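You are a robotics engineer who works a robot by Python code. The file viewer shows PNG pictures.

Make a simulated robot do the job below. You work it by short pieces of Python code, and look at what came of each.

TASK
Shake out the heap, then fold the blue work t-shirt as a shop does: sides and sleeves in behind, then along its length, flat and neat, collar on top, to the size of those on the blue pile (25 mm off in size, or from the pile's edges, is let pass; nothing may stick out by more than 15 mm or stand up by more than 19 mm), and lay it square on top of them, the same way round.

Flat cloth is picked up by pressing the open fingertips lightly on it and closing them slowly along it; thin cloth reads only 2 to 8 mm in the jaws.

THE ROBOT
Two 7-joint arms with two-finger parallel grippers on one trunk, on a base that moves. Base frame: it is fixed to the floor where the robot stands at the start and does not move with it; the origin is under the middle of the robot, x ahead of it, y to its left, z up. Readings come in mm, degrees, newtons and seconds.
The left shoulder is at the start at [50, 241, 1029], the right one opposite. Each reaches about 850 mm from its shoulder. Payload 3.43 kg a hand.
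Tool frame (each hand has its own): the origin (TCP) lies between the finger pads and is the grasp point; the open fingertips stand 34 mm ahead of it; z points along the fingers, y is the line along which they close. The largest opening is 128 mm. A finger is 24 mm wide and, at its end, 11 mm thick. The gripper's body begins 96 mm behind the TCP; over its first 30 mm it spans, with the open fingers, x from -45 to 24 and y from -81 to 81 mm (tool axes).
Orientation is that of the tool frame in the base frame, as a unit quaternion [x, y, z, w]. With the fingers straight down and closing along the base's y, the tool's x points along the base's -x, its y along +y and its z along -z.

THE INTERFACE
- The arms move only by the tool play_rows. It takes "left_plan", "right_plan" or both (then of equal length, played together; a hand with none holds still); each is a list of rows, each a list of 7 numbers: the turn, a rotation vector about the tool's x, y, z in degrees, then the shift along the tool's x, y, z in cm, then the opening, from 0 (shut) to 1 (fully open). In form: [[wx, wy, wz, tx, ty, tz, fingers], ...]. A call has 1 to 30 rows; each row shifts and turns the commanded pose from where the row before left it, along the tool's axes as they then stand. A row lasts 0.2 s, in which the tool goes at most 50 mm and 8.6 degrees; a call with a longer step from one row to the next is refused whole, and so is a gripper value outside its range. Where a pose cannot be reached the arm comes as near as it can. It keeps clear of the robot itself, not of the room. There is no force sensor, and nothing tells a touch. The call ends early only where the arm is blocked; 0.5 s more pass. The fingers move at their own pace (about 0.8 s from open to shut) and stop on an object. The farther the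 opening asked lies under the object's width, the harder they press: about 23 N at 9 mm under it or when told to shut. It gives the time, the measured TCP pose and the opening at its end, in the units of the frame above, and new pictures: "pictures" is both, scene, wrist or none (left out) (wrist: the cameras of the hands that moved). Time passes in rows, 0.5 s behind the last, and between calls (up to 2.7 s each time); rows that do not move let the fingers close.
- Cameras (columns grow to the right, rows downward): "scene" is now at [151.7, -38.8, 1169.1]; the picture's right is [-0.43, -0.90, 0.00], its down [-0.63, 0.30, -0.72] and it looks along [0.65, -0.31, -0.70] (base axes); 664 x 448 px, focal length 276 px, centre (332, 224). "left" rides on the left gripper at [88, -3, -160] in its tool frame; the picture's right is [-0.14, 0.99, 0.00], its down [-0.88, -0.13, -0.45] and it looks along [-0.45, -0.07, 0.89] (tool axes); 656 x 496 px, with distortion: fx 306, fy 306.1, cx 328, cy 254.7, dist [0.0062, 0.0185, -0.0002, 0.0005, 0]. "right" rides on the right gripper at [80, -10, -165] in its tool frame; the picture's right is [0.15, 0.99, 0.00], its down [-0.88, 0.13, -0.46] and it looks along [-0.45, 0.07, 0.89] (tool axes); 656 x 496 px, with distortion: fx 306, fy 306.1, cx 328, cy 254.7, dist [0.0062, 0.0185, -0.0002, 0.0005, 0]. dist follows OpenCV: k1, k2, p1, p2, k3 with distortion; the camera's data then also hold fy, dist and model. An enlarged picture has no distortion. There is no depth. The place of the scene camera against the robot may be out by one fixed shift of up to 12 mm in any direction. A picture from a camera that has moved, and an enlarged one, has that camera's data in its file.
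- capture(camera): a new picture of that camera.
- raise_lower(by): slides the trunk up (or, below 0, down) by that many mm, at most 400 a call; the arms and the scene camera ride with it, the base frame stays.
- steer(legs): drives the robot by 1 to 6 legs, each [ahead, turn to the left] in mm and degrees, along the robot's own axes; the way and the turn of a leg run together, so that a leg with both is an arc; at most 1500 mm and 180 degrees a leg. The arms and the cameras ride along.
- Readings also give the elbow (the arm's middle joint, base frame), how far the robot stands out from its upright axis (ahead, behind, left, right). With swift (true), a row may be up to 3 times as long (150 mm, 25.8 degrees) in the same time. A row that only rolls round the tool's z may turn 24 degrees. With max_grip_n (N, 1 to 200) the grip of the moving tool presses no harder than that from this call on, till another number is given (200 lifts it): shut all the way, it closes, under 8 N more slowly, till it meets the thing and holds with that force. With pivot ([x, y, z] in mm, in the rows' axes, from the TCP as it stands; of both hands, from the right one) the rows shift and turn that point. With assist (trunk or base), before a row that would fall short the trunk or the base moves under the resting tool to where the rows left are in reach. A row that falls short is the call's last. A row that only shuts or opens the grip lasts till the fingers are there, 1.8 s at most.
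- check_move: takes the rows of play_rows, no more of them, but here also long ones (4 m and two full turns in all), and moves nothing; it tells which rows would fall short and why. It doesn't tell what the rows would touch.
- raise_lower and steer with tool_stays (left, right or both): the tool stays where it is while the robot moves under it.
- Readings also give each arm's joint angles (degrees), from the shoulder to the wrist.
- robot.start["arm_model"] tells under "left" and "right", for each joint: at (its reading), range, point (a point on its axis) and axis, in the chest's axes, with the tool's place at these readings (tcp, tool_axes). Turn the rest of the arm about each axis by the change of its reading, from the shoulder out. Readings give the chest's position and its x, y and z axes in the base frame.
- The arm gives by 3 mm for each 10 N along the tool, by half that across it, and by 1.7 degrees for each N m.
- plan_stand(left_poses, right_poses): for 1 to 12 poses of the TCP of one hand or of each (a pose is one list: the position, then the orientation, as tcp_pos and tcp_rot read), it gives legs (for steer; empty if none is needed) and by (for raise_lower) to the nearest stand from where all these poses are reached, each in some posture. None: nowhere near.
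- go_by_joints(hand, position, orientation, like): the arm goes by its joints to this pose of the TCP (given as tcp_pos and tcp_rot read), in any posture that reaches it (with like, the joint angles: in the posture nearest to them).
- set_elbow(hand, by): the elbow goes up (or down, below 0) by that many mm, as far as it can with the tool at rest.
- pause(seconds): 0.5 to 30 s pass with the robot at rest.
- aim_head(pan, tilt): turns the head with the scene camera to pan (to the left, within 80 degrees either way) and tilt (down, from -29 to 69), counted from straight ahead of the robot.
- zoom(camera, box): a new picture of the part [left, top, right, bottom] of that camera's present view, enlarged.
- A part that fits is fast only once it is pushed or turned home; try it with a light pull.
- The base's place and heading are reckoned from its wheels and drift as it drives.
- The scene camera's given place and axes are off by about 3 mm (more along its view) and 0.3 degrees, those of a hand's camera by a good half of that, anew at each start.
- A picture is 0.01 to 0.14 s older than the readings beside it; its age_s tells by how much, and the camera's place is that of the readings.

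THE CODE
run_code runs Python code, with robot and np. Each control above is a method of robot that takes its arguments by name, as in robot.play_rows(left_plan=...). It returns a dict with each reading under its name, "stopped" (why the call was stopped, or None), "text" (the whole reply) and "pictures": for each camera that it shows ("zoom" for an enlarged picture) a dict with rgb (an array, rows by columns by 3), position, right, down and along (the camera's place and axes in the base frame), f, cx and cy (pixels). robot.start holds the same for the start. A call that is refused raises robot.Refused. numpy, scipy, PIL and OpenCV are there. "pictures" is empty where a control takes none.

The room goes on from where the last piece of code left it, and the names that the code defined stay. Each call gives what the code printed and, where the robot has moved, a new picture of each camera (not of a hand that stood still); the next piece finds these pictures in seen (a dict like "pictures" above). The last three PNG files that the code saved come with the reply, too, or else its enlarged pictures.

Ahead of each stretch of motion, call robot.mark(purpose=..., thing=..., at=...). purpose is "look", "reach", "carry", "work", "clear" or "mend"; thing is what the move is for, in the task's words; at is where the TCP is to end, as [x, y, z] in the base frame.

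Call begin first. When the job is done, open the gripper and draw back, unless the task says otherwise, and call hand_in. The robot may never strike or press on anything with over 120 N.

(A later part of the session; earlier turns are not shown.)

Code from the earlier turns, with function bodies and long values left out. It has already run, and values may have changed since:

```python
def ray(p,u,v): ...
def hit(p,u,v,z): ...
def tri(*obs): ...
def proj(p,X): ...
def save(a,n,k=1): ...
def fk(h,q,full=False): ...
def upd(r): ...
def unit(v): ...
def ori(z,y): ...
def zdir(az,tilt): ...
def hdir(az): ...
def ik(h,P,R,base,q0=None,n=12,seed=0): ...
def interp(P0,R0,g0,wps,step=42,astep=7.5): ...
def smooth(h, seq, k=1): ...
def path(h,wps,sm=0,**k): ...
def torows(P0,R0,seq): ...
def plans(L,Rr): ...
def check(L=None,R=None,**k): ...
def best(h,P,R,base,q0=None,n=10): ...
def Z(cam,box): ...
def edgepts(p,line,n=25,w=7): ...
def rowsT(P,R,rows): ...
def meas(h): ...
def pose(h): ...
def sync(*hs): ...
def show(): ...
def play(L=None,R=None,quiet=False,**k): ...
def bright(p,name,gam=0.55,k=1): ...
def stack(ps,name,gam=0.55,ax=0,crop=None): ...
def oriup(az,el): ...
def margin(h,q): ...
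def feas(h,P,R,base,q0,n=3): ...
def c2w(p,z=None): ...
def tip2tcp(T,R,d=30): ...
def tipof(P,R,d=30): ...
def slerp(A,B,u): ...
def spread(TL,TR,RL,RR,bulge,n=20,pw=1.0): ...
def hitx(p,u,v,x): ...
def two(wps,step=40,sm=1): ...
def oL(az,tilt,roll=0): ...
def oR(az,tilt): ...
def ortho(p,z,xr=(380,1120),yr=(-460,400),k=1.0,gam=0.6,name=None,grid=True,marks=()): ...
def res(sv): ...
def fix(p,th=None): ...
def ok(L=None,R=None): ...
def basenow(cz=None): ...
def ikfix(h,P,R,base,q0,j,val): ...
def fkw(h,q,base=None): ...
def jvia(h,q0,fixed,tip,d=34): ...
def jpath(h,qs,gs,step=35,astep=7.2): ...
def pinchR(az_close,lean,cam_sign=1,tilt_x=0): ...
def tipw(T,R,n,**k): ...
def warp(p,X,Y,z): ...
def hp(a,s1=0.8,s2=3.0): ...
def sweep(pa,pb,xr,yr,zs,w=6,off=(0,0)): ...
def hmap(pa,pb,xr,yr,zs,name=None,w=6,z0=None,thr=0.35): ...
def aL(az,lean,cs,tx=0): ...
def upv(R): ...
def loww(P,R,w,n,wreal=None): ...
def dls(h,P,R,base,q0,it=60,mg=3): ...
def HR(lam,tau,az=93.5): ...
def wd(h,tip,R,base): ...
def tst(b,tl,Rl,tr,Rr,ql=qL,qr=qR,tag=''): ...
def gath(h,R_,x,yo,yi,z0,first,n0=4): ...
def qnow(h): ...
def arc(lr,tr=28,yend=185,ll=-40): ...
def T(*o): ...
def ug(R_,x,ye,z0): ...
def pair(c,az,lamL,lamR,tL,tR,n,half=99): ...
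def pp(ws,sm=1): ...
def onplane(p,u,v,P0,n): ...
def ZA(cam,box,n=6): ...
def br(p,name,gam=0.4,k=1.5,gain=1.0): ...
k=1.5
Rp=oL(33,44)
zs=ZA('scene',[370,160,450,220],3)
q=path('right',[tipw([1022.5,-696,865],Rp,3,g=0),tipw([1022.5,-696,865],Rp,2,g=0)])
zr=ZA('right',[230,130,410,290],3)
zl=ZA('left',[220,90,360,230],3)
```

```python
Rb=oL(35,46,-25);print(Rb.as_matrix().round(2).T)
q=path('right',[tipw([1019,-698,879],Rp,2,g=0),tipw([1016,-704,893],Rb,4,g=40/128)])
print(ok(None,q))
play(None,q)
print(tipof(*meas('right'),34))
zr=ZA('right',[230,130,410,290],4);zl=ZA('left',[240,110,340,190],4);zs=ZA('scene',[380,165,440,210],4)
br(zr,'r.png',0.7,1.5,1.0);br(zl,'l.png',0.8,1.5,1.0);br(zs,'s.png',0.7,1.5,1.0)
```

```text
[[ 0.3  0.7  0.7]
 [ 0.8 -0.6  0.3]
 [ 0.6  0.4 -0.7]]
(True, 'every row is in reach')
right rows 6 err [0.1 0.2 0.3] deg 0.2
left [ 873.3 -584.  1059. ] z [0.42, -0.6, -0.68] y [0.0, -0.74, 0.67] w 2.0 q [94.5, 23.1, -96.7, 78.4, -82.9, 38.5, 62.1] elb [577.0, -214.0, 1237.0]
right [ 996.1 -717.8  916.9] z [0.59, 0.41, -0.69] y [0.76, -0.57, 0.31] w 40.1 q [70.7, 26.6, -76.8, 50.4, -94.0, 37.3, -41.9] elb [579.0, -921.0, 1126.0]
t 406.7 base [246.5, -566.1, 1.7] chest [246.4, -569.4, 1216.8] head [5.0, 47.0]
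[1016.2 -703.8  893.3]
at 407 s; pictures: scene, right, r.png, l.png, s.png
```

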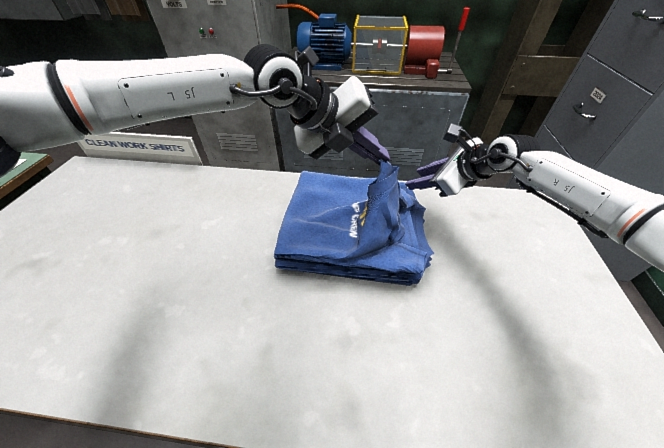

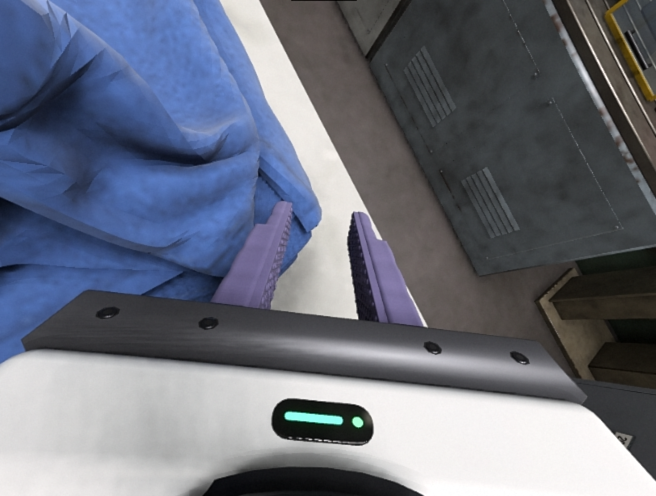

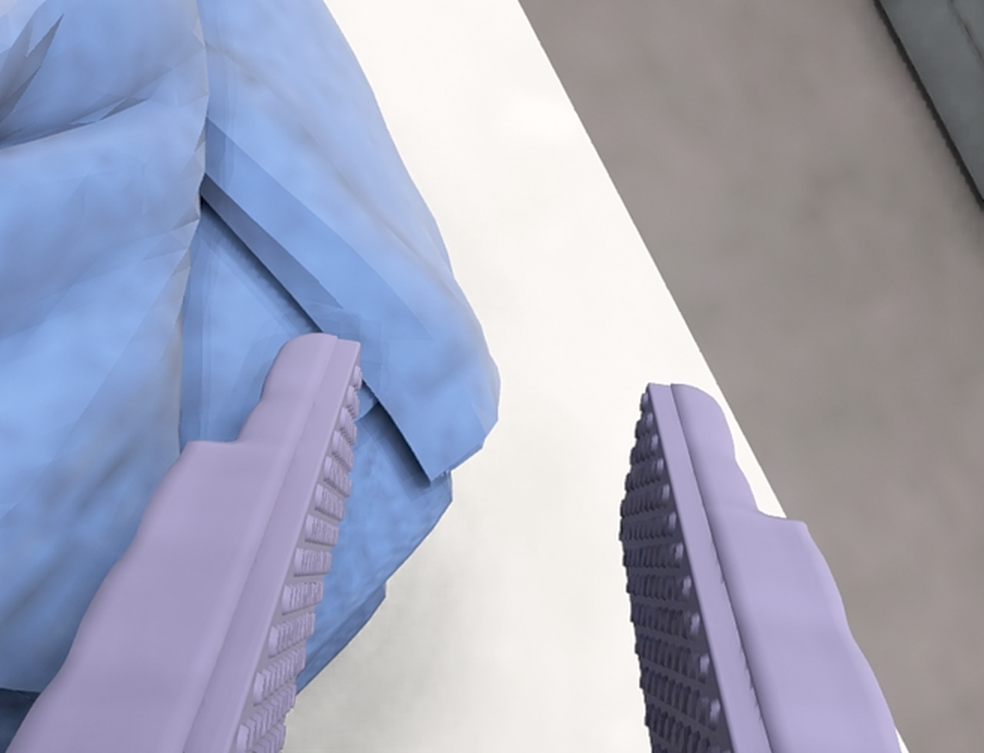

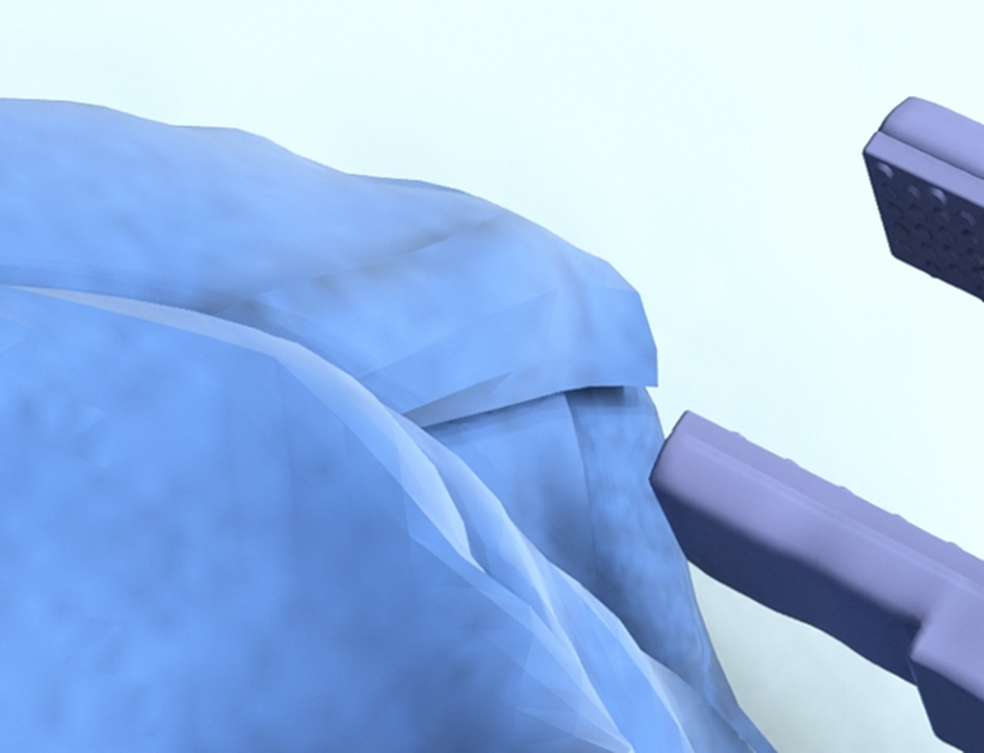

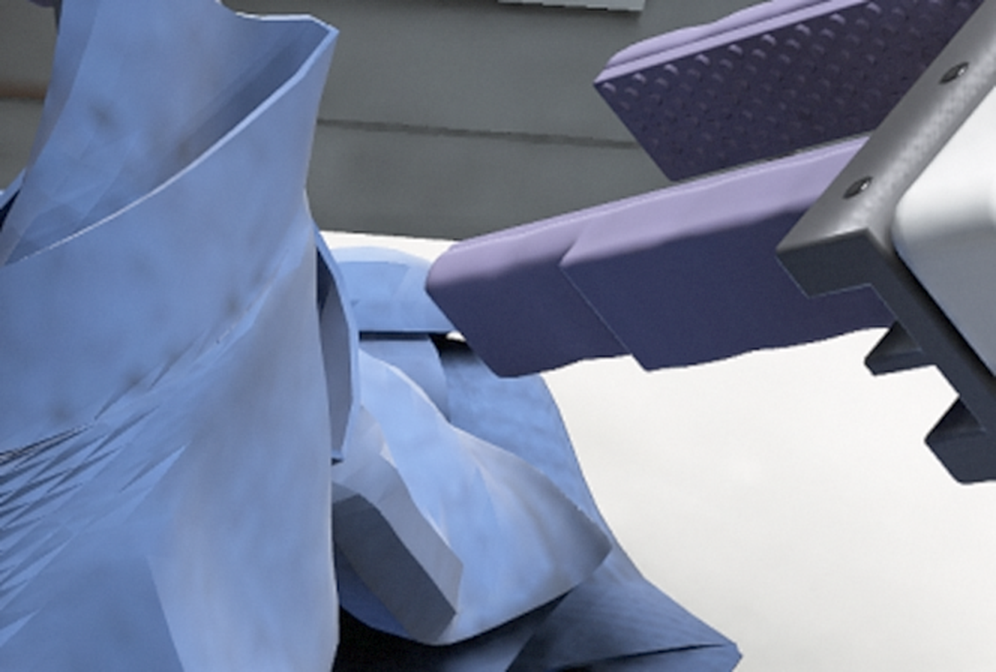

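```python
print('corner',T((zr,k,431,481),(zl,k,657,386)))
print('kink',T((zr,k,383,405),(zl,k,587,387)))
for a,b in [((484,445),(657,350)),((484,445),(640,293)),((497,420),(640,293)),((499,385),(610,265)),((497,420),(610,265))]: print(a,b,T((zr,k,*a),(zl,k,*b)))
print('hem x',T((zr,k,378,402),(zl,k,565,393)))
print('facet',T((zr,k,340,305),(zl,k,512,372)))
def fingerpts(tip,R,w):
    out={}
    for s,nm in((-1,'near'),(1,'far')):
        for a,an in((-12,'back'),(12,'front')):
            for t,tn in((0,'in'),(11,'out')):
                out[nm+' '+an+' '+tn]=(np.array(tip)+R.apply([a,s*(w/2+t),0])).round(1).tolist()
    return out
for roll in(-25,-40,-55):
    R=oL(35,46,roll);print(roll,R.as_matrix().round(2).T.tolist());print(fingerpts([1028,-693,872],R,36))
```

```text
corner (array([1017., -703.,  866.]), [0.3, 0.3])
kink (array([1014., -689.,  869.]), [0.2, 0.2])
(484, 445) (657, 350) (array([1023., -702.,  870.]), [3.1, 3.1])
(484, 445) (640, 293) (array([1029., -701.,  866.]), [0.2, 0.2])
(497, 420) (640, 293) (array([1029., -699.,  871.]), [1.6, 1.6])
(499, 385) (610, 265) (array([1032., -694.,  872.]), [1.6, 1.6])
(497, 420) (610, 265) (array([1033., -698.,  865.]), [0.4, 0.4])
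hem x (array([1015., -687.,  865.]), [0.6, 0.6])
facet (array([1013., -673.,  875.]), [0.2, 0.2])
-25 [[0.27, 0.71, 0.65], [0.76, -0.57, 0.3], [0.59, 0.41, -0.69]]
{'near back in': [1011.0, -691.2, 858.7], 'near back out': [1002.7, -684.8, 855.4], 'near front in': [1017.6, -674.2, 874.4], 'near front out': [1009.2, -667.9, 871.0], 'far back in': [1038.4, -711.8, 869.6], 'far back out': [1046.8, -718.1, 873.0], 'far front in': [1045.0, -694.8, 885.3], 'far front out': [1053.3, -701.2, 888.6]}
-40 [[0.07, 0.83, 0.55], [0.81, -0.37, 0.46], [0.59, 0.41, -0.69]]
{'near back in': [1012.7, -696.3, 857.1], 'near back out': [1003.8, -692.2, 852.0], 'near front in': [1014.3, -676.3, 870.3], 'near front out': [1005.5, -672.2, 865.2], 'far back in': [1041.7, -709.7, 873.7], 'far back out': [1050.5, -713.8, 878.8], 'far front in': [1043.3, -689.7, 886.9], 'far front out': [1052.2, -693.8, 892.0]}
-55 [[-0.14, 0.9, 0.41], [0.8, -0.14, 0.59], [0.59, 0.41, -0.69]]
{'near back in': [1015.4, -701.2, 856.4], 'near back out': [1006.7, -699.6, 850.0], 'near front in': [1012.0, -679.6, 866.3], 'near front out': [1003.2, -678.0, 859.9], 'far back in': [1044.0, -706.4, 877.7], 'far back out': [1052.8, -708.0, 884.1], 'far front in': [1040.6, -684.8, 887.6], 'far front out': [1049.3, -686.4, 894.0]}
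at 407 s; pictures: none, as the robot has not moved
```

```python
Rd=oL(18,38)
def lowe(P,R,n,g=0): return tipw(np.array(P,float)+R.apply([12,0,0]),R,n,g=g)
print(wd('right',np.array([1030,-683,866])+Rd.apply([12,0,0]),Rd,basenow()))
q=path('right',[lowe([1029,-686,884],Rd,5),lowe([1028,-684,868],Rd,2),lowe([1019,-684,862],Rd,2),lowe([994,-686,862],Rd,4)])
print(ok(None,q))
if ok(None,q)[0]:
    robot.mark(purpose='mend',thing='far side flap of the t-shirt (hem half)',at=[float(v) for v in q[-1][0]])
    play(None,q)
    P_,R_=meas('right');print('low edge',tipof(P_,R_,34)-R_.apply([12,0,0]))
    zr=ZA('right',[200,90,420,290],3);zl=ZA('left',[200,80,360,220],3);zs=ZA('scene',[380,165,440,210],3)
    br(zr,'r.png',0.7,1.5,1.0);br(zl,'l.png',0.8,1.5,1.0);br(zs,'s.png',0.7,1.5,1.0)
```

```text
597.0244935760895
(True, 'every row is in reach')
right rows 13 err [-0.2 -0.4  0.3] deg 0.2
left [ 873.3 -584.  1058.9] z [0.42, -0.6, -0.68] y [0.0, -0.74, 0.67] w 2.0 q [94.5, 23.1, -96.7, 78.4, -82.9, 38.5, 62.1] elb [577.0, -214.0, 1237.0]
right [ 982.9 -689.9  896.5] z [0.59, 0.19, -0.79] y [0.31, -0.95, 0.0] w 0.0 q [74.2, 20.8, -85.9, 54.1, -116.5, 44.3, 25.1] elb [593.0, -891.0, 1137.0]
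t 409.7 base [246.5, -566.1, 1.7] chest [246.3, -569.4, 1216.8] head [5.0, 47.0]
low edge [ 993.9 -686.3  862.4]
at 410 s; pictures: scene, right, r.png, l.png, s.png
```

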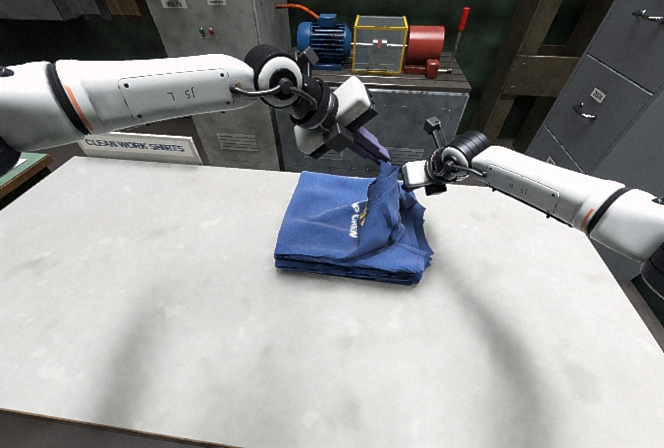

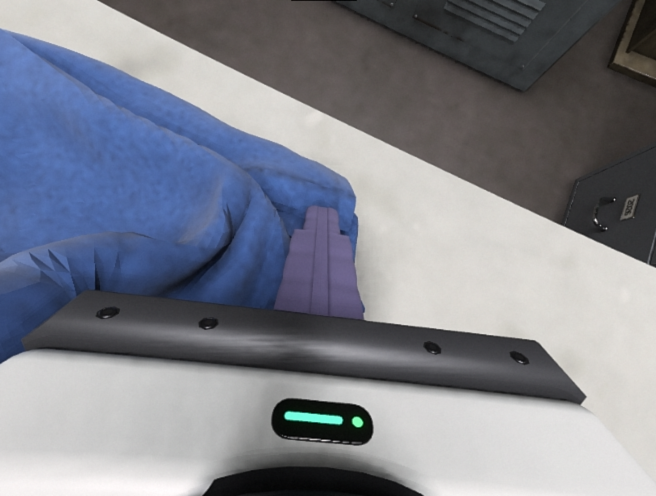

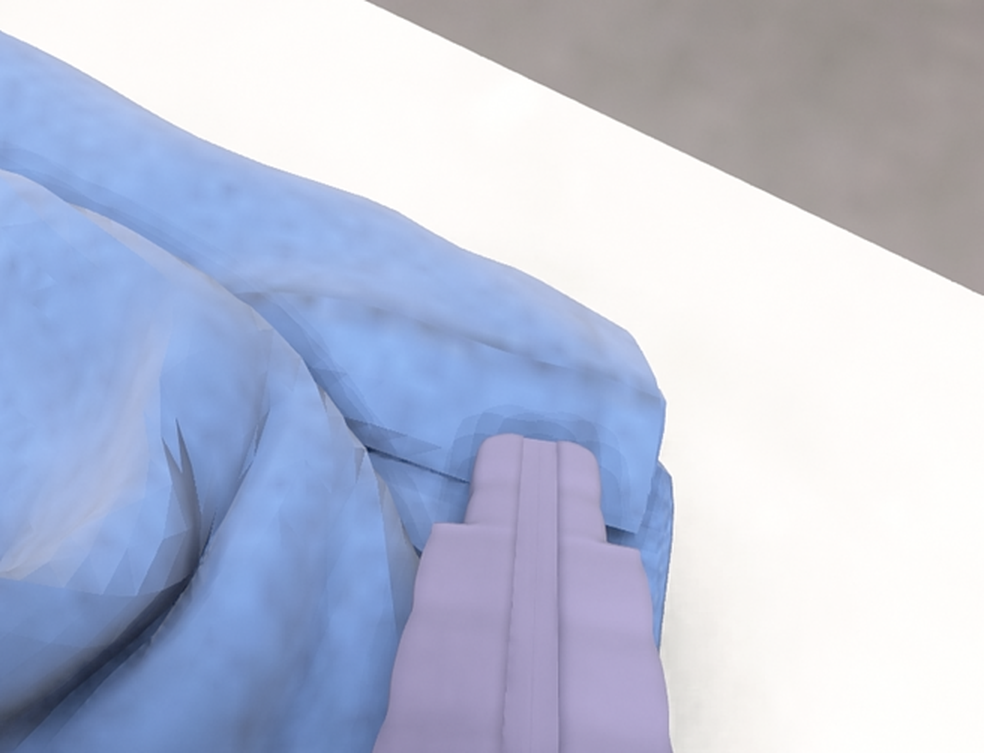

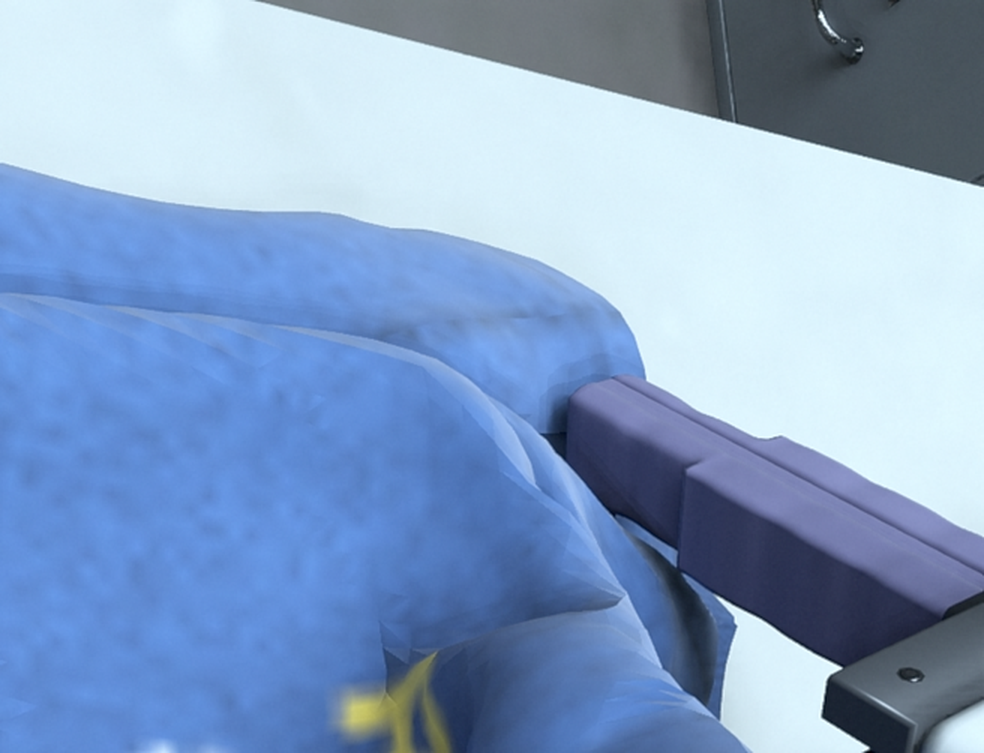

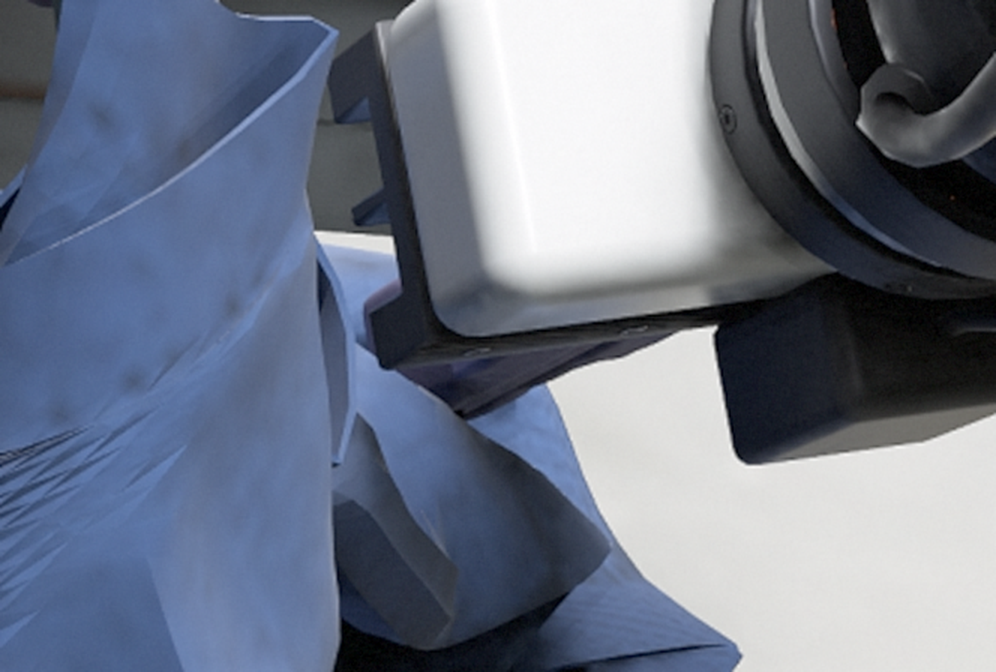

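```python
print('corner',hit(zr,637/k,535/k,865).round(), 'edge',[hit(zr,u/k,v/k,867).round()[:2].tolist() for u,v in[(368,450),(470,482)]],hit(zl,545/k,433/k,867).round())
print('silh L',[hit(zl,u/k,v/k,862).round()[:2].tolist() for u,v in [(0,163),(100,190),(200,207),(335,213),(390,228),(440,232),(540,260),(600,296),(630,330)]])
print('silh R',[hit(zr,u/k,v/k,862).round()[:2].tolist() for u,v in [(0,30),(100,85),(200,140),(380,203),(460,248),(520,270),(625,328),(660,385)]])
print(zl['position'],zr['position'])
```

```text
corner [1007. -704.  865.] edge [[999.0, -652.0], [1001.0, -672.0]] [1001. -672.  867.]
silh L [[1046.0, -559.0], [1044.0, -577.0], [1044.0, -598.0], [1047.0, -628.0], [1046.0, -641.0], [1047.0, -654.0], [1044.0, -680.0], [1038.0, -696.0], [1030.0, -704.0]]
silh R [[1046.0, -548.0], [1044.0, -571.0], [1043.0, -593.0], [1047.0, -631.0], [1045.0, -649.0], [1047.0, -661.0], [1045.0, -685.0], [1037.0, -696.0]]
[ 887.8 -457.  1194.9] [ 941.3 -697.5 1074.2]
at 410 s; pictures: none, as the robot has not moved
```

```python
q=path('right',[lowe([997,-686,874],Rd,1),lowe([1020,-684,879],Rd,2),lowe([1021,-683,866],Rd,2),lowe([1019,-683,859.5],Rd,2),lowe([990,-686,859.5],Rd,5)])
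print(ok(None,q))
if ok(None,q)[0]:
    play(None,q)
    P_,R_=meas('right');print('low edge',tipof(P_,R_,34)-R_.apply([12,0,0]))
    zr=ZA('right',[200,90,420,290],3);zl=ZA('left',[200,80,360,220],3)
    br(zr,'r.png',0.7,1.5,1.0);br(zl,'l.png',0.8,1.5,1.0)
```

```text
(True, 'every row is in reach')
right rows 12 err [1.4 0.3 2.4] deg 0.6
left [ 873.1 -584.  1059.1] z [0.42, -0.6, -0.68] y [0.0, -0.74, 0.67] w 2.0 q [94.5, 23.1, -96.7, 78.4, -82.9, 38.5, 62.1] elb [577.0, -214.0, 1237.0]
right [ 980.5 -689.2  896.1] z [0.59, 0.19, -0.78] y [0.31, -0.95, -0.0] w 0.0 q [74.0, 21.4, -86.0, 55.5, -117.7, 44.0, 26.4] elb [592.0, -894.0, 1136.0]
t 412.5 base [246.6, -566.1, 1.7] chest [246.1, -569.4, 1216.8] head [5.0, 47.0]
low edge [ 991.7 -685.5  862. ]
at 413 s; pictures: scene, r.png, l.png
```

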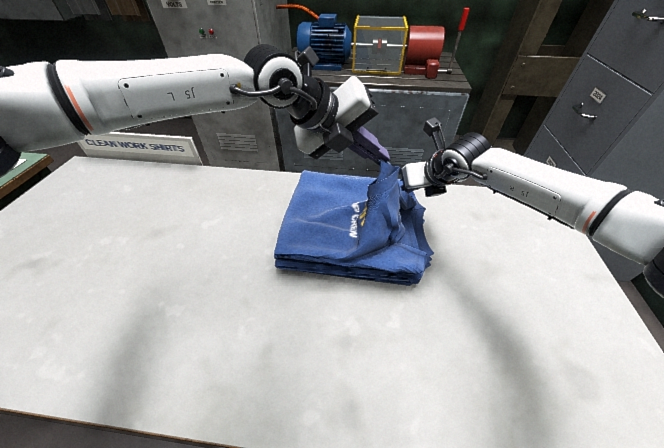

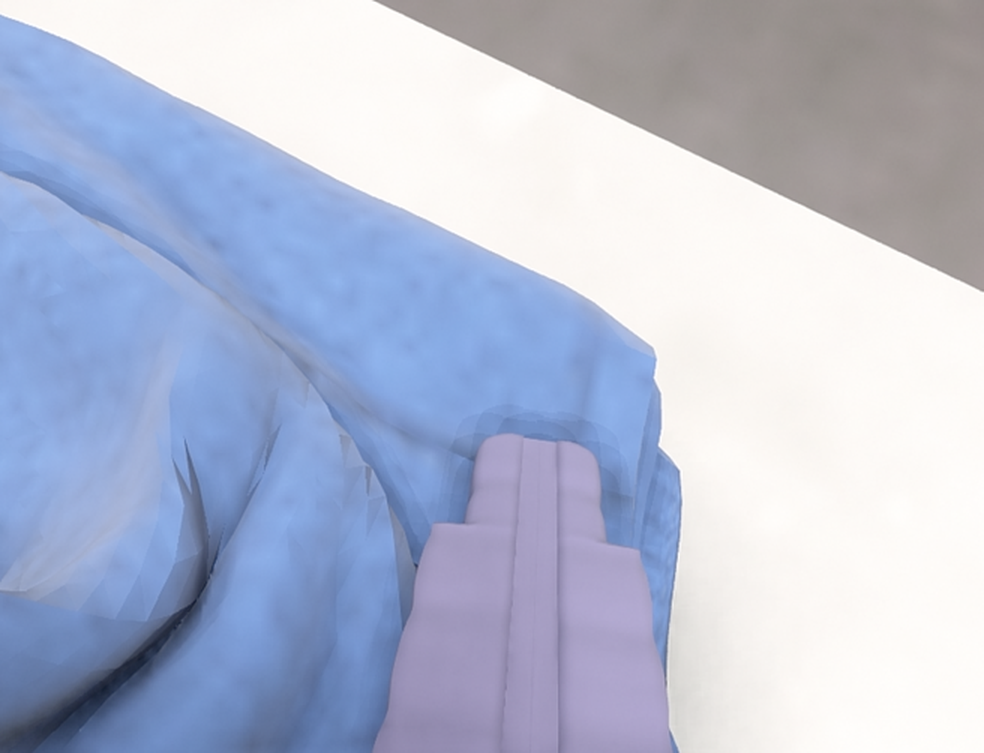

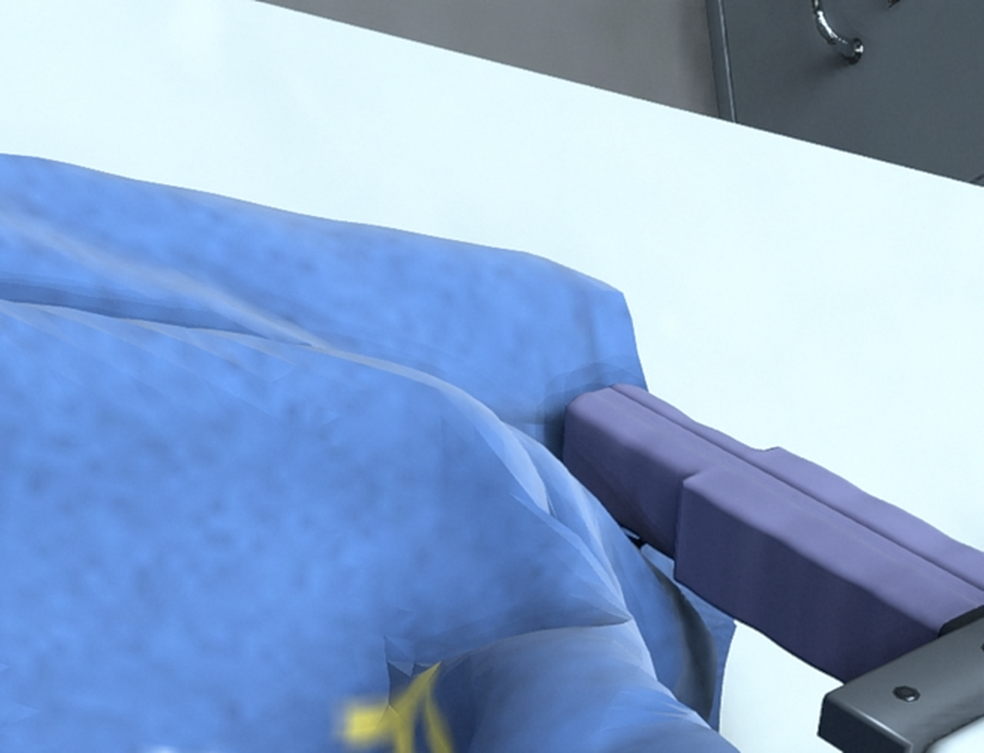

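```python
print('end',T((zr,k,655,356),(zl,k,622,293)),T((zr,k,575,288),(zl,k,535,254)))
for z in (862,875,885):
    print(z,'silh L',[hit(zl,u/k,v/k,z).round()[:2].tolist() for u,v in [(0,154),(100,172),(200,191),(335,221),(440,239),(535,254),(622,293)]])
    print(z,'silh R',[hit(zr,u/k,v/k,z).round()[:2].tolist() for u,v in [(0,14),(100,55),(200,112),(380,198),(460,235),(575,288),(655,356)]])
zs=ZA('scene',[290,150,450,250],4);br(zs,'s.png',0.7,1.5,1.0)
pl=robot.capture(camera='left')['pictures']['left'];pr=robot.capture(camera='right')['pictures']['right']
bright(pl,'l.png',0.8,2);bright(pr,'r.png',0.7,2)
```

```text
end (array([1033., -692.,  877.]), [0.3, 0.3]) (array([1041., -673.,  871.]), [0.2, 0.2])
862 silh L [[1048.0, -559.0], [1047.0, -578.0], [1047.0, -598.0], [1045.0, -628.0], [1045.0, -654.0], [1045.0, -679.0], [1039.0, -703.0]]
862 silh R [[1047.0, -545.0], [1048.0, -567.0], [1046.0, -590.0], [1046.0, -629.0], [1046.0, -647.0], [1046.0, -672.0], [1040.0, -692.0]]
875 silh L [[1041.0, -555.0], [1041.0, -573.0], [1041.0, -592.0], [1039.0, -621.0], [1039.0, -646.0], [1039.0, -670.0], [1033.0, -694.0]]
875 silh R [[1040.0, -555.0], [1041.0, -575.0], [1039.0, -596.0], [1039.0, -633.0], [1039.0, -650.0], [1039.0, -673.0], [1034.0, -692.0]]
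885 silh L [[1037.0, -552.0], [1036.0, -569.0], [1036.0, -588.0], [1035.0, -616.0], [1034.0, -640.0], [1035.0, -664.0], [1029.0, -686.0]]
885 silh R [[1035.0, -562.0], [1036.0, -581.0], [1034.0, -601.0], [1034.0, -637.0], [1034.0, -652.0], [1034.0, -675.0], [1029.0, -693.0]]
at 413 s; pictures: s.png, l.png, r.png
```

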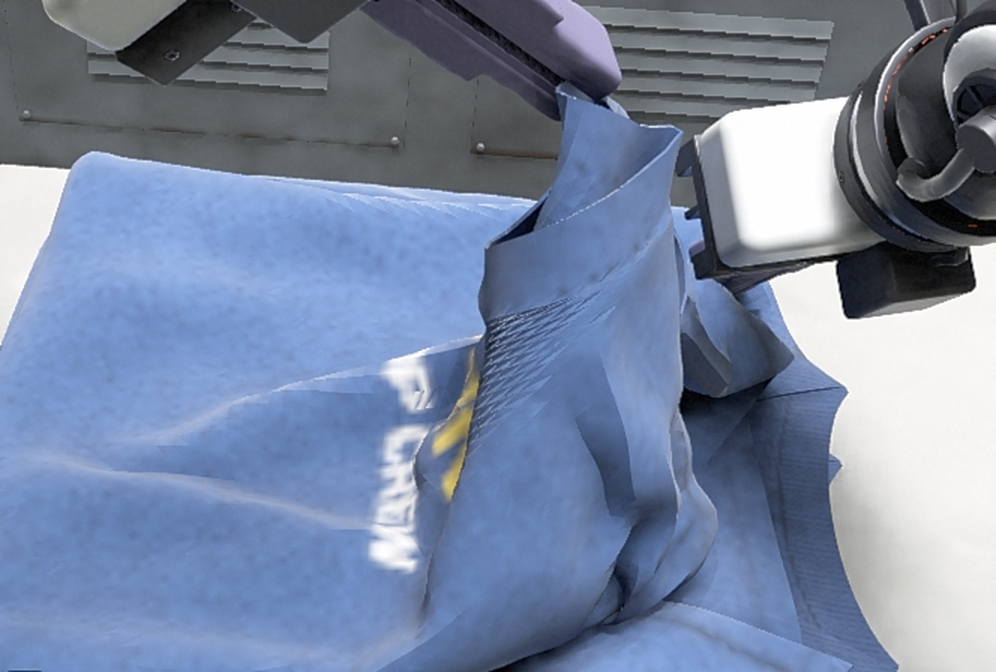

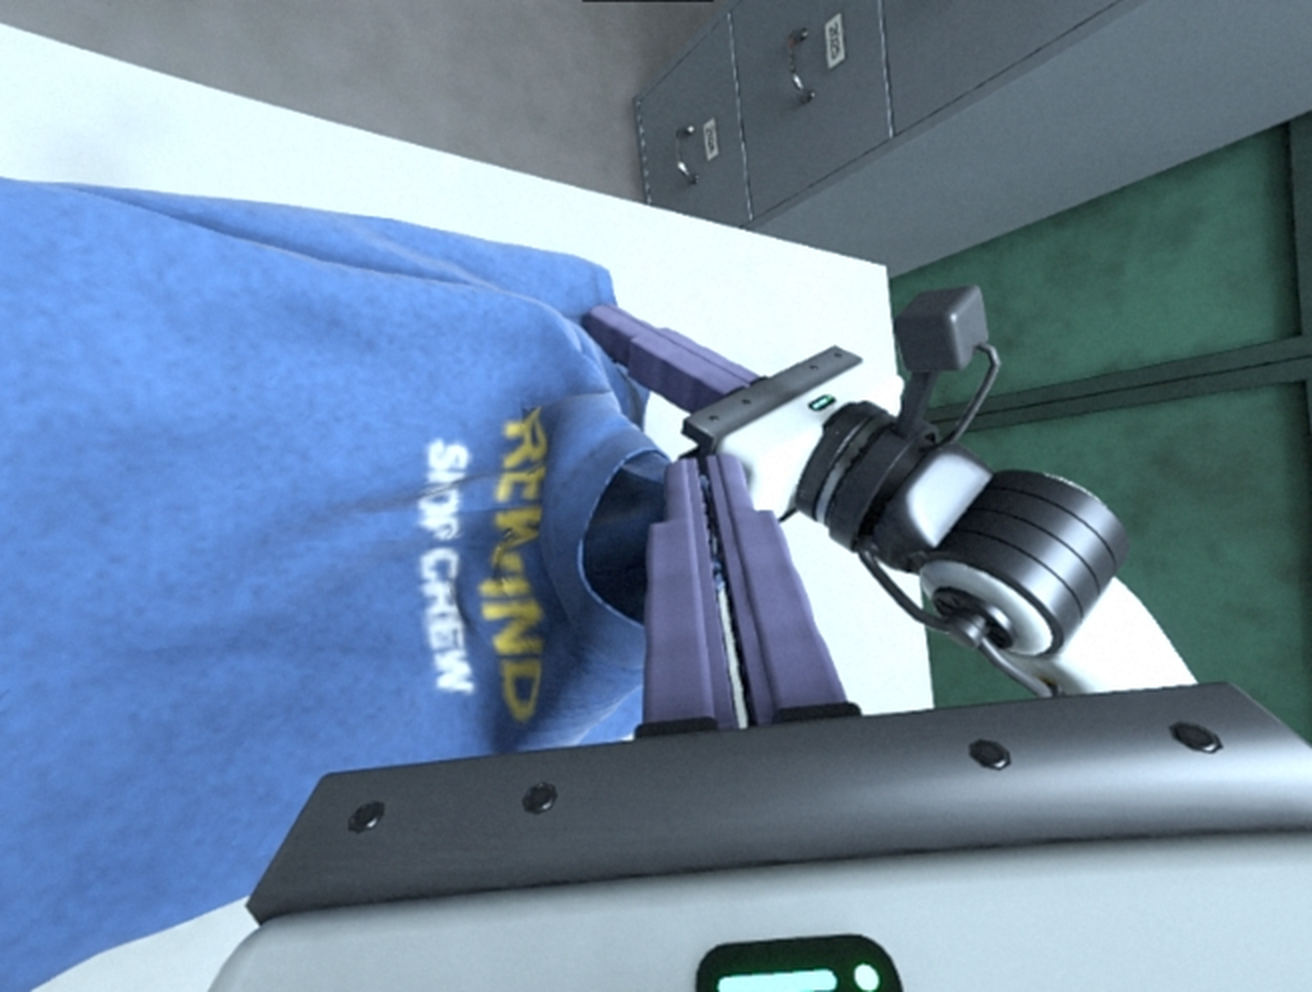

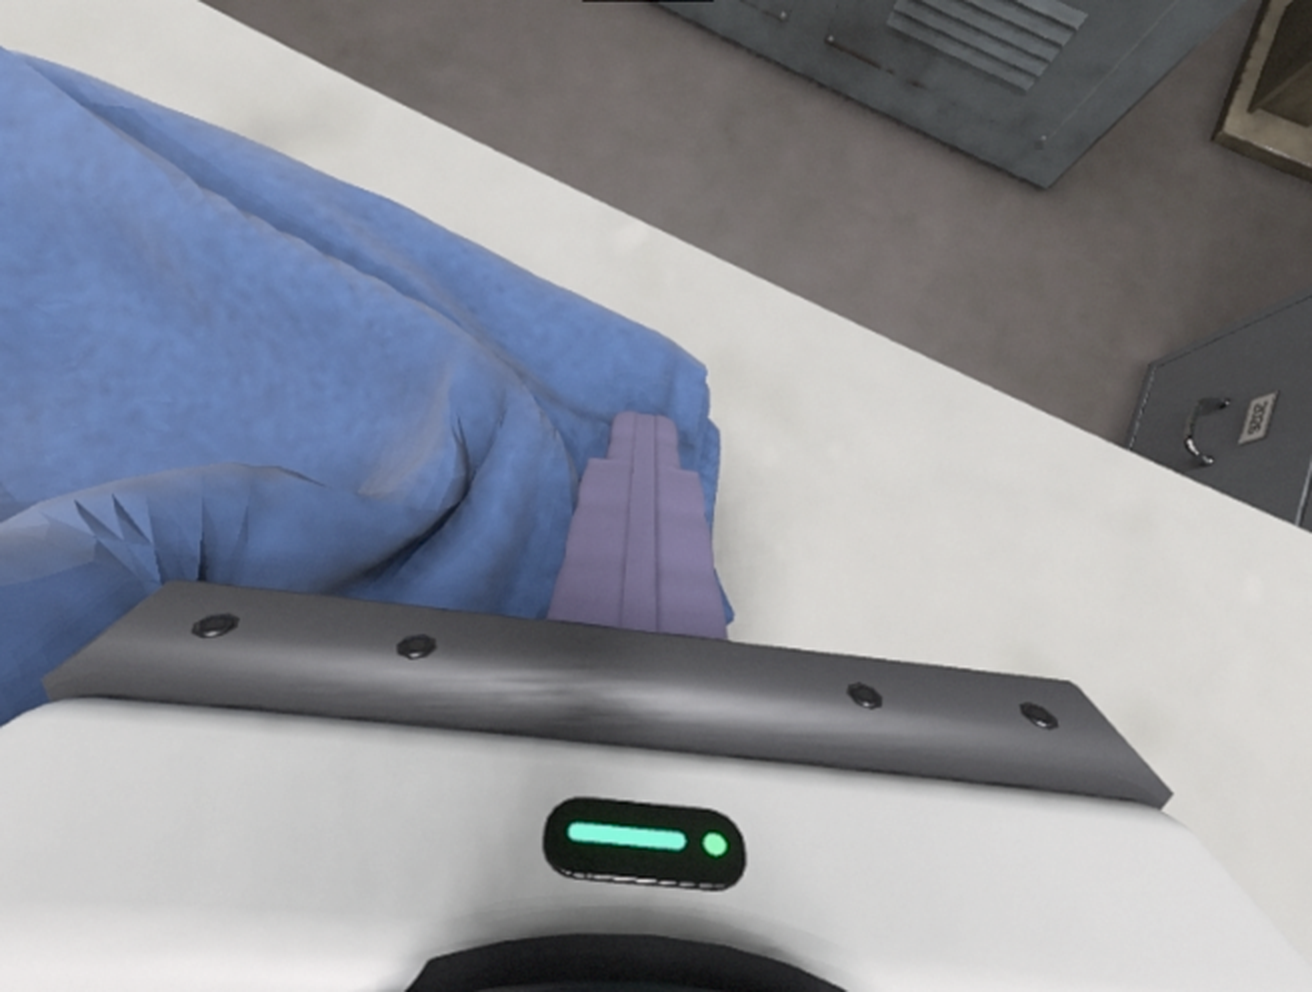

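```python
Rd2=oL(28,39)
q=path('right',[lowe([960,-690,860],Rd2,6)])
print(ok(None,q))
if ok(None,q)[0]:
    play(None,q)
    P_,R_=meas('right');print('low edge',tipof(P_,R_,34)-R_.apply([12,0,0]))
    zr=ZA('right',[160,40,420,270],3);zl=ZA('left',[100,60,360,220],3)
    br(zr,'r.png',0.7,1.5,1.0);br(zl,'l.png',0.8,1.5,1.0)
```

```text
(True, 'every row is in reach')
right rows 6 err [ 0.6 -0.   1.4] deg 0.5
left [ 873.2 -583.9 1059. ] z [0.42, -0.6, -0.68] y [0.0, -0.74, 0.67] w 2.0 q [94.5, 23.1, -96.7, 78.4, -82.9, 38.5, 62.1] elb [577.0, -214.0, 1237.0]
right [ 949.9 -695.7  895.4] z [0.56, 0.29, -0.78] y [0.46, -0.89, 0.01] w 0.0 q [72.5, 29.3, -85.5, 65.9, -113.3, 42.1, 16.8] elb [576.0, -934.0, 1134.0]
t 414.2 base [246.5, -566.1, 1.7] chest [246.3, -569.3, 1216.8] head [5.0, 47.0]
low edge [ 960.8 -690.3  861.5]
at 414 s; pictures: scene, right, r.png, l.png
```

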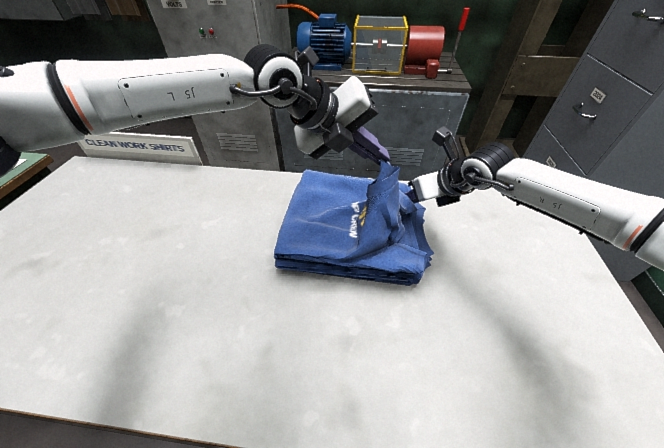

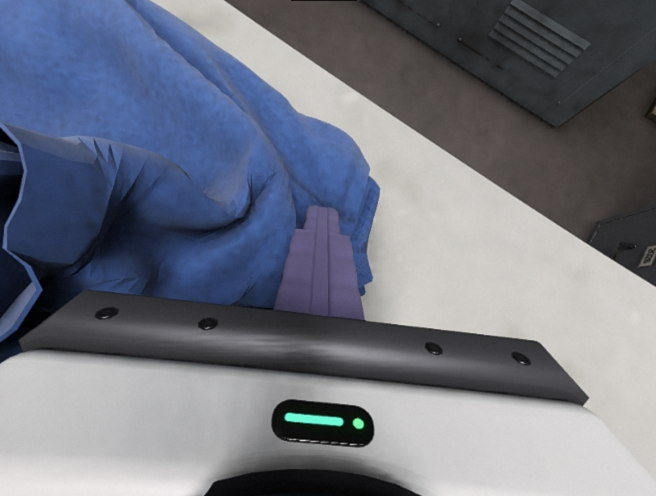

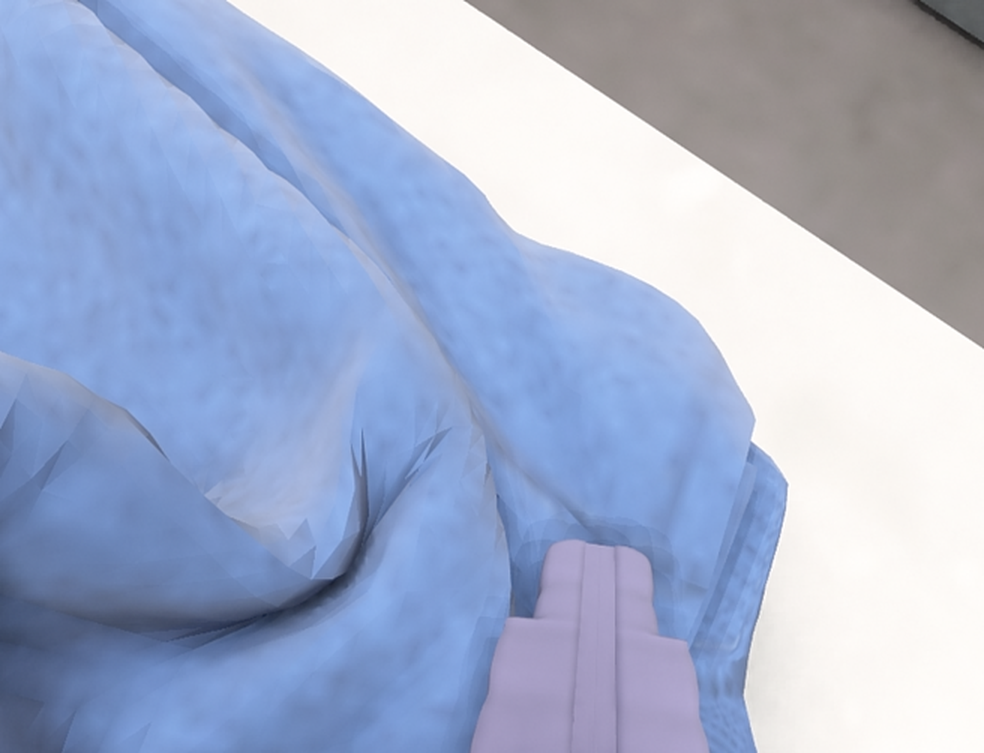

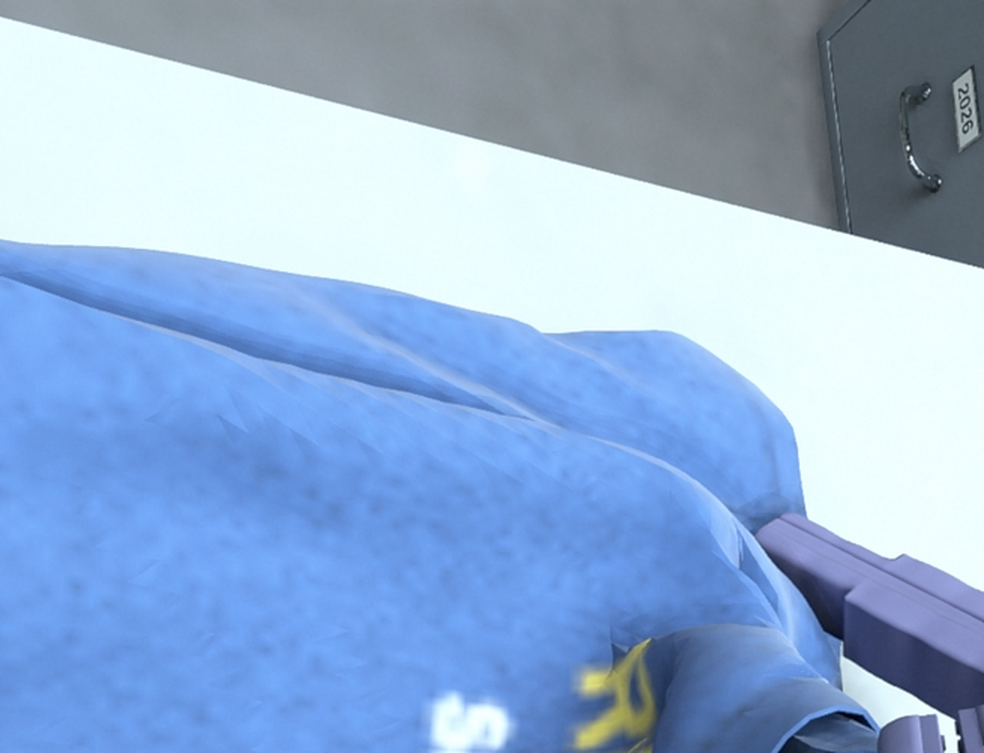

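```python
print('end',T((zr,k,754,418),(zl,k,793,428)),'notch',T((zr,k,518,234),(zl,k,541,333)),'bulge',T((zr,k,660,290),(zl,k,670,332)))
for z in (865,878,890):
    print(z,'silh L',[hit(zl,u/k,v/k,z).round()[:2].tolist() for u,v in [(0,240),(150,250),(300,272),(400,291),(500,317),(541,333),(670,332),(730,368),(793,428)]])
    print(z,'silh R',[hit(zr,u/k,v/k,z).round()[:2].tolist() for u,v in [(228,0),(330,68),(400,125),(470,180),(518,234),(600,262),(660,290),(705,330),(754,418)]])
pl=robot.capture(camera='left')['pictures']['left'];pr=robot.capture(camera='right')['pictures']['right'];ps=robot.capture(camera='scene')['pictures']['scene']
ortho(pl,875,(720,1080),(-780,-360),2.2,gam=0.8,name='l.png')
zs=ZA('scene',[270,150,450,300],4);br(zs,'s.png',0.7,1.5,1.0)
```

```text
end (array([1009., -693.,  886.]), [4.3, 4.3]) notch (array([1036., -620.,  858.]), [0.3, 0.3]) bulge (array([1037., -658.,  870.]), [0.5, 0.5])
865 silh L [[1037.0, -484.0], [1040.0, -514.0], [1041.0, -549.0], [1040.0, -575.0], [1037.0, -604.0], [1033.0, -616.0], [1040.0, -661.0], [1031.0, -683.0], [1013.0, -707.0]]
865 silh R [[1040.0, -534.0], [1040.0, -563.0], [1038.0, -585.0], [1036.0, -606.0], [1032.0, -623.0], [1037.0, -642.0], [1040.0, -657.0], [1038.0, -671.0], [1026.0, -692.0]]
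878 silh L [[1031.0, -483.0], [1034.0, -512.0], [1034.0, -545.0], [1034.0, -570.0], [1031.0, -598.0], [1028.0, -610.0], [1034.0, -653.0], [1025.0, -674.0], [1008.0, -697.0]]
878 silh R [[1032.0, -545.0], [1032.0, -572.0], [1030.0, -593.0], [1028.0, -612.0], [1024.0, -628.0], [1029.0, -646.0], [1032.0, -660.0], [1030.0, -673.0], [1019.0, -693.0]]
890 silh L [[1025.0, -482.0], [1029.0, -510.0], [1029.0, -542.0], [1028.0, -566.0], [1025.0, -593.0], [1022.0, -604.0], [1029.0, -646.0], [1020.0, -666.0], [1003.0, -688.0]]
890 silh R [[1024.0, -555.0], [1024.0, -581.0], [1022.0, -600.0], [1021.0, -619.0], [1016.0, -633.0], [1022.0, -650.0], [1024.0, -663.0], [1022.0, -676.0], [1012.0, -694.0]]
at 414 s; pictures: l.png, s.png
```

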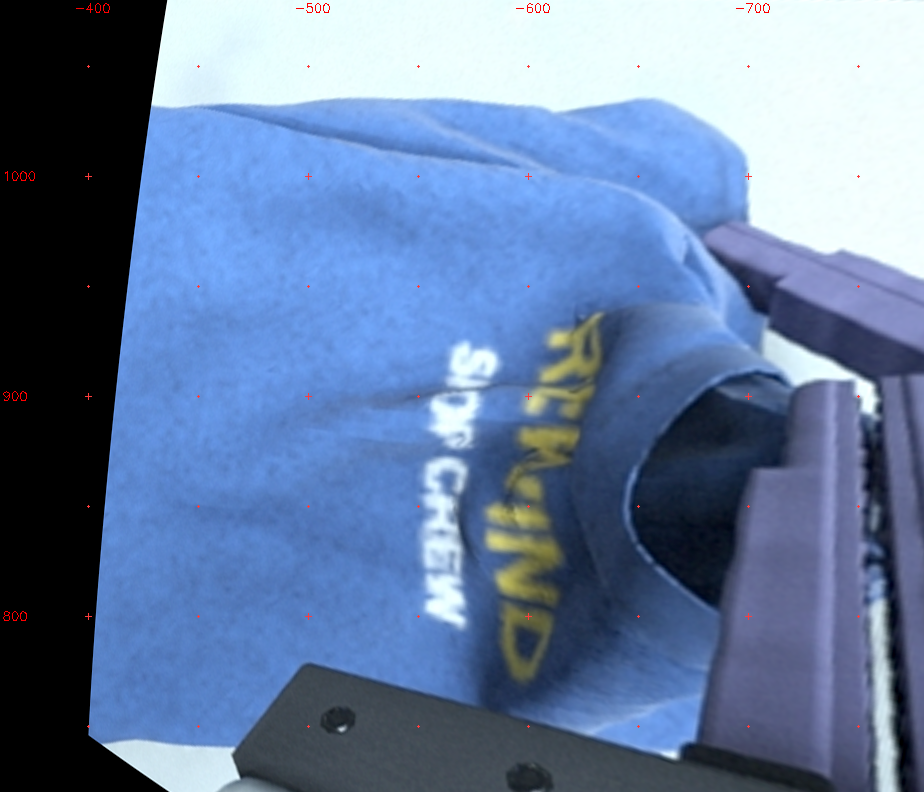

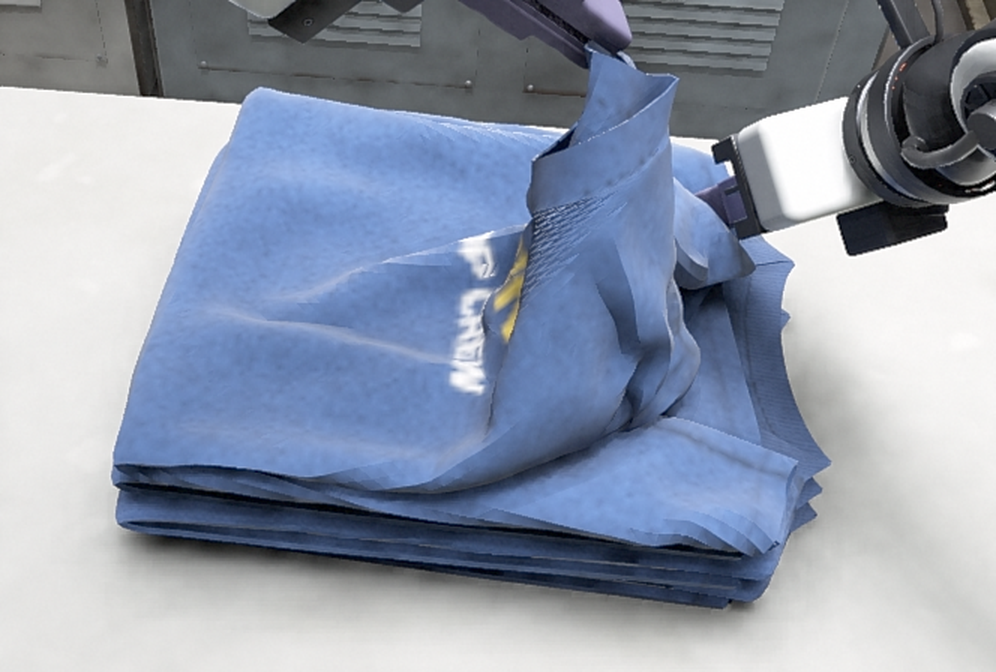

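```python
Rd3=oL(36,44)
q=path('right',[lowe([963,-692,880],Rd2,2),lowe([998,-675,898],oL(32,42),2),lowe([1024,-648,888],Rd3,2),lowe([1022,-646,868],Rd3,2),lowe([1019,-646,860],Rd3,2),lowe([990,-651,860],Rd3,5)])
print(ok(None,q))
if ok(None,q)[0]:
    robot.mark(purpose='mend',thing='far side flap of the t-shirt (hem half)',at=[float(v) for v in q[-1][0]])
    play(None,q)
    P_,R_=meas('right');print('low edge',tipof(P_,R_,34)-R_.apply([12,0,0]))
    zr=ZA('right',[160,40,440,290],3);zl=ZA('left',[100,60,360,220],3)
    br(zr,'r.png',0.7,1.5,1.0);br(zl,'l.png',0.8,1.5,1.0)
    pl=robot.capture(camera='left')['pictures']['left'];ortho(pl,868,(720,1080),(-780,-360),2.2,gam=0.8,name='o.png')
```

```text
(True, 'every row is in reach')
right rows 15 err [1.6 0.5 2.7] deg 0.6
left [ 873.2 -583.8 1059. ] z [0.42, -0.6, -0.68] y [0.0, -0.74, 0.67] w 2.0 q [94.5, 23.1, -96.7, 78.4, -82.9, 38.5, 62.1] elb [577.0, -214.0, 1237.0]
right [ 979.5 -659.3  895.5] z [0.57, 0.41, -0.71] y [0.59, -0.81, 0.0] w 0.0 q [70.2, 22.0, -80.7, 52.5, -101.4, 35.7, -6.2] elb [586.0, -897.0, 1120.0]
t 417.9 base [246.6, -566.1, 1.7] chest [246.2, -569.2, 1216.8] head [5.0, 47.0]
low edge [ 991.9 -650.4  862.9]
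at 418 s; pictures: scene, right, r.png, l.png, o.png
```

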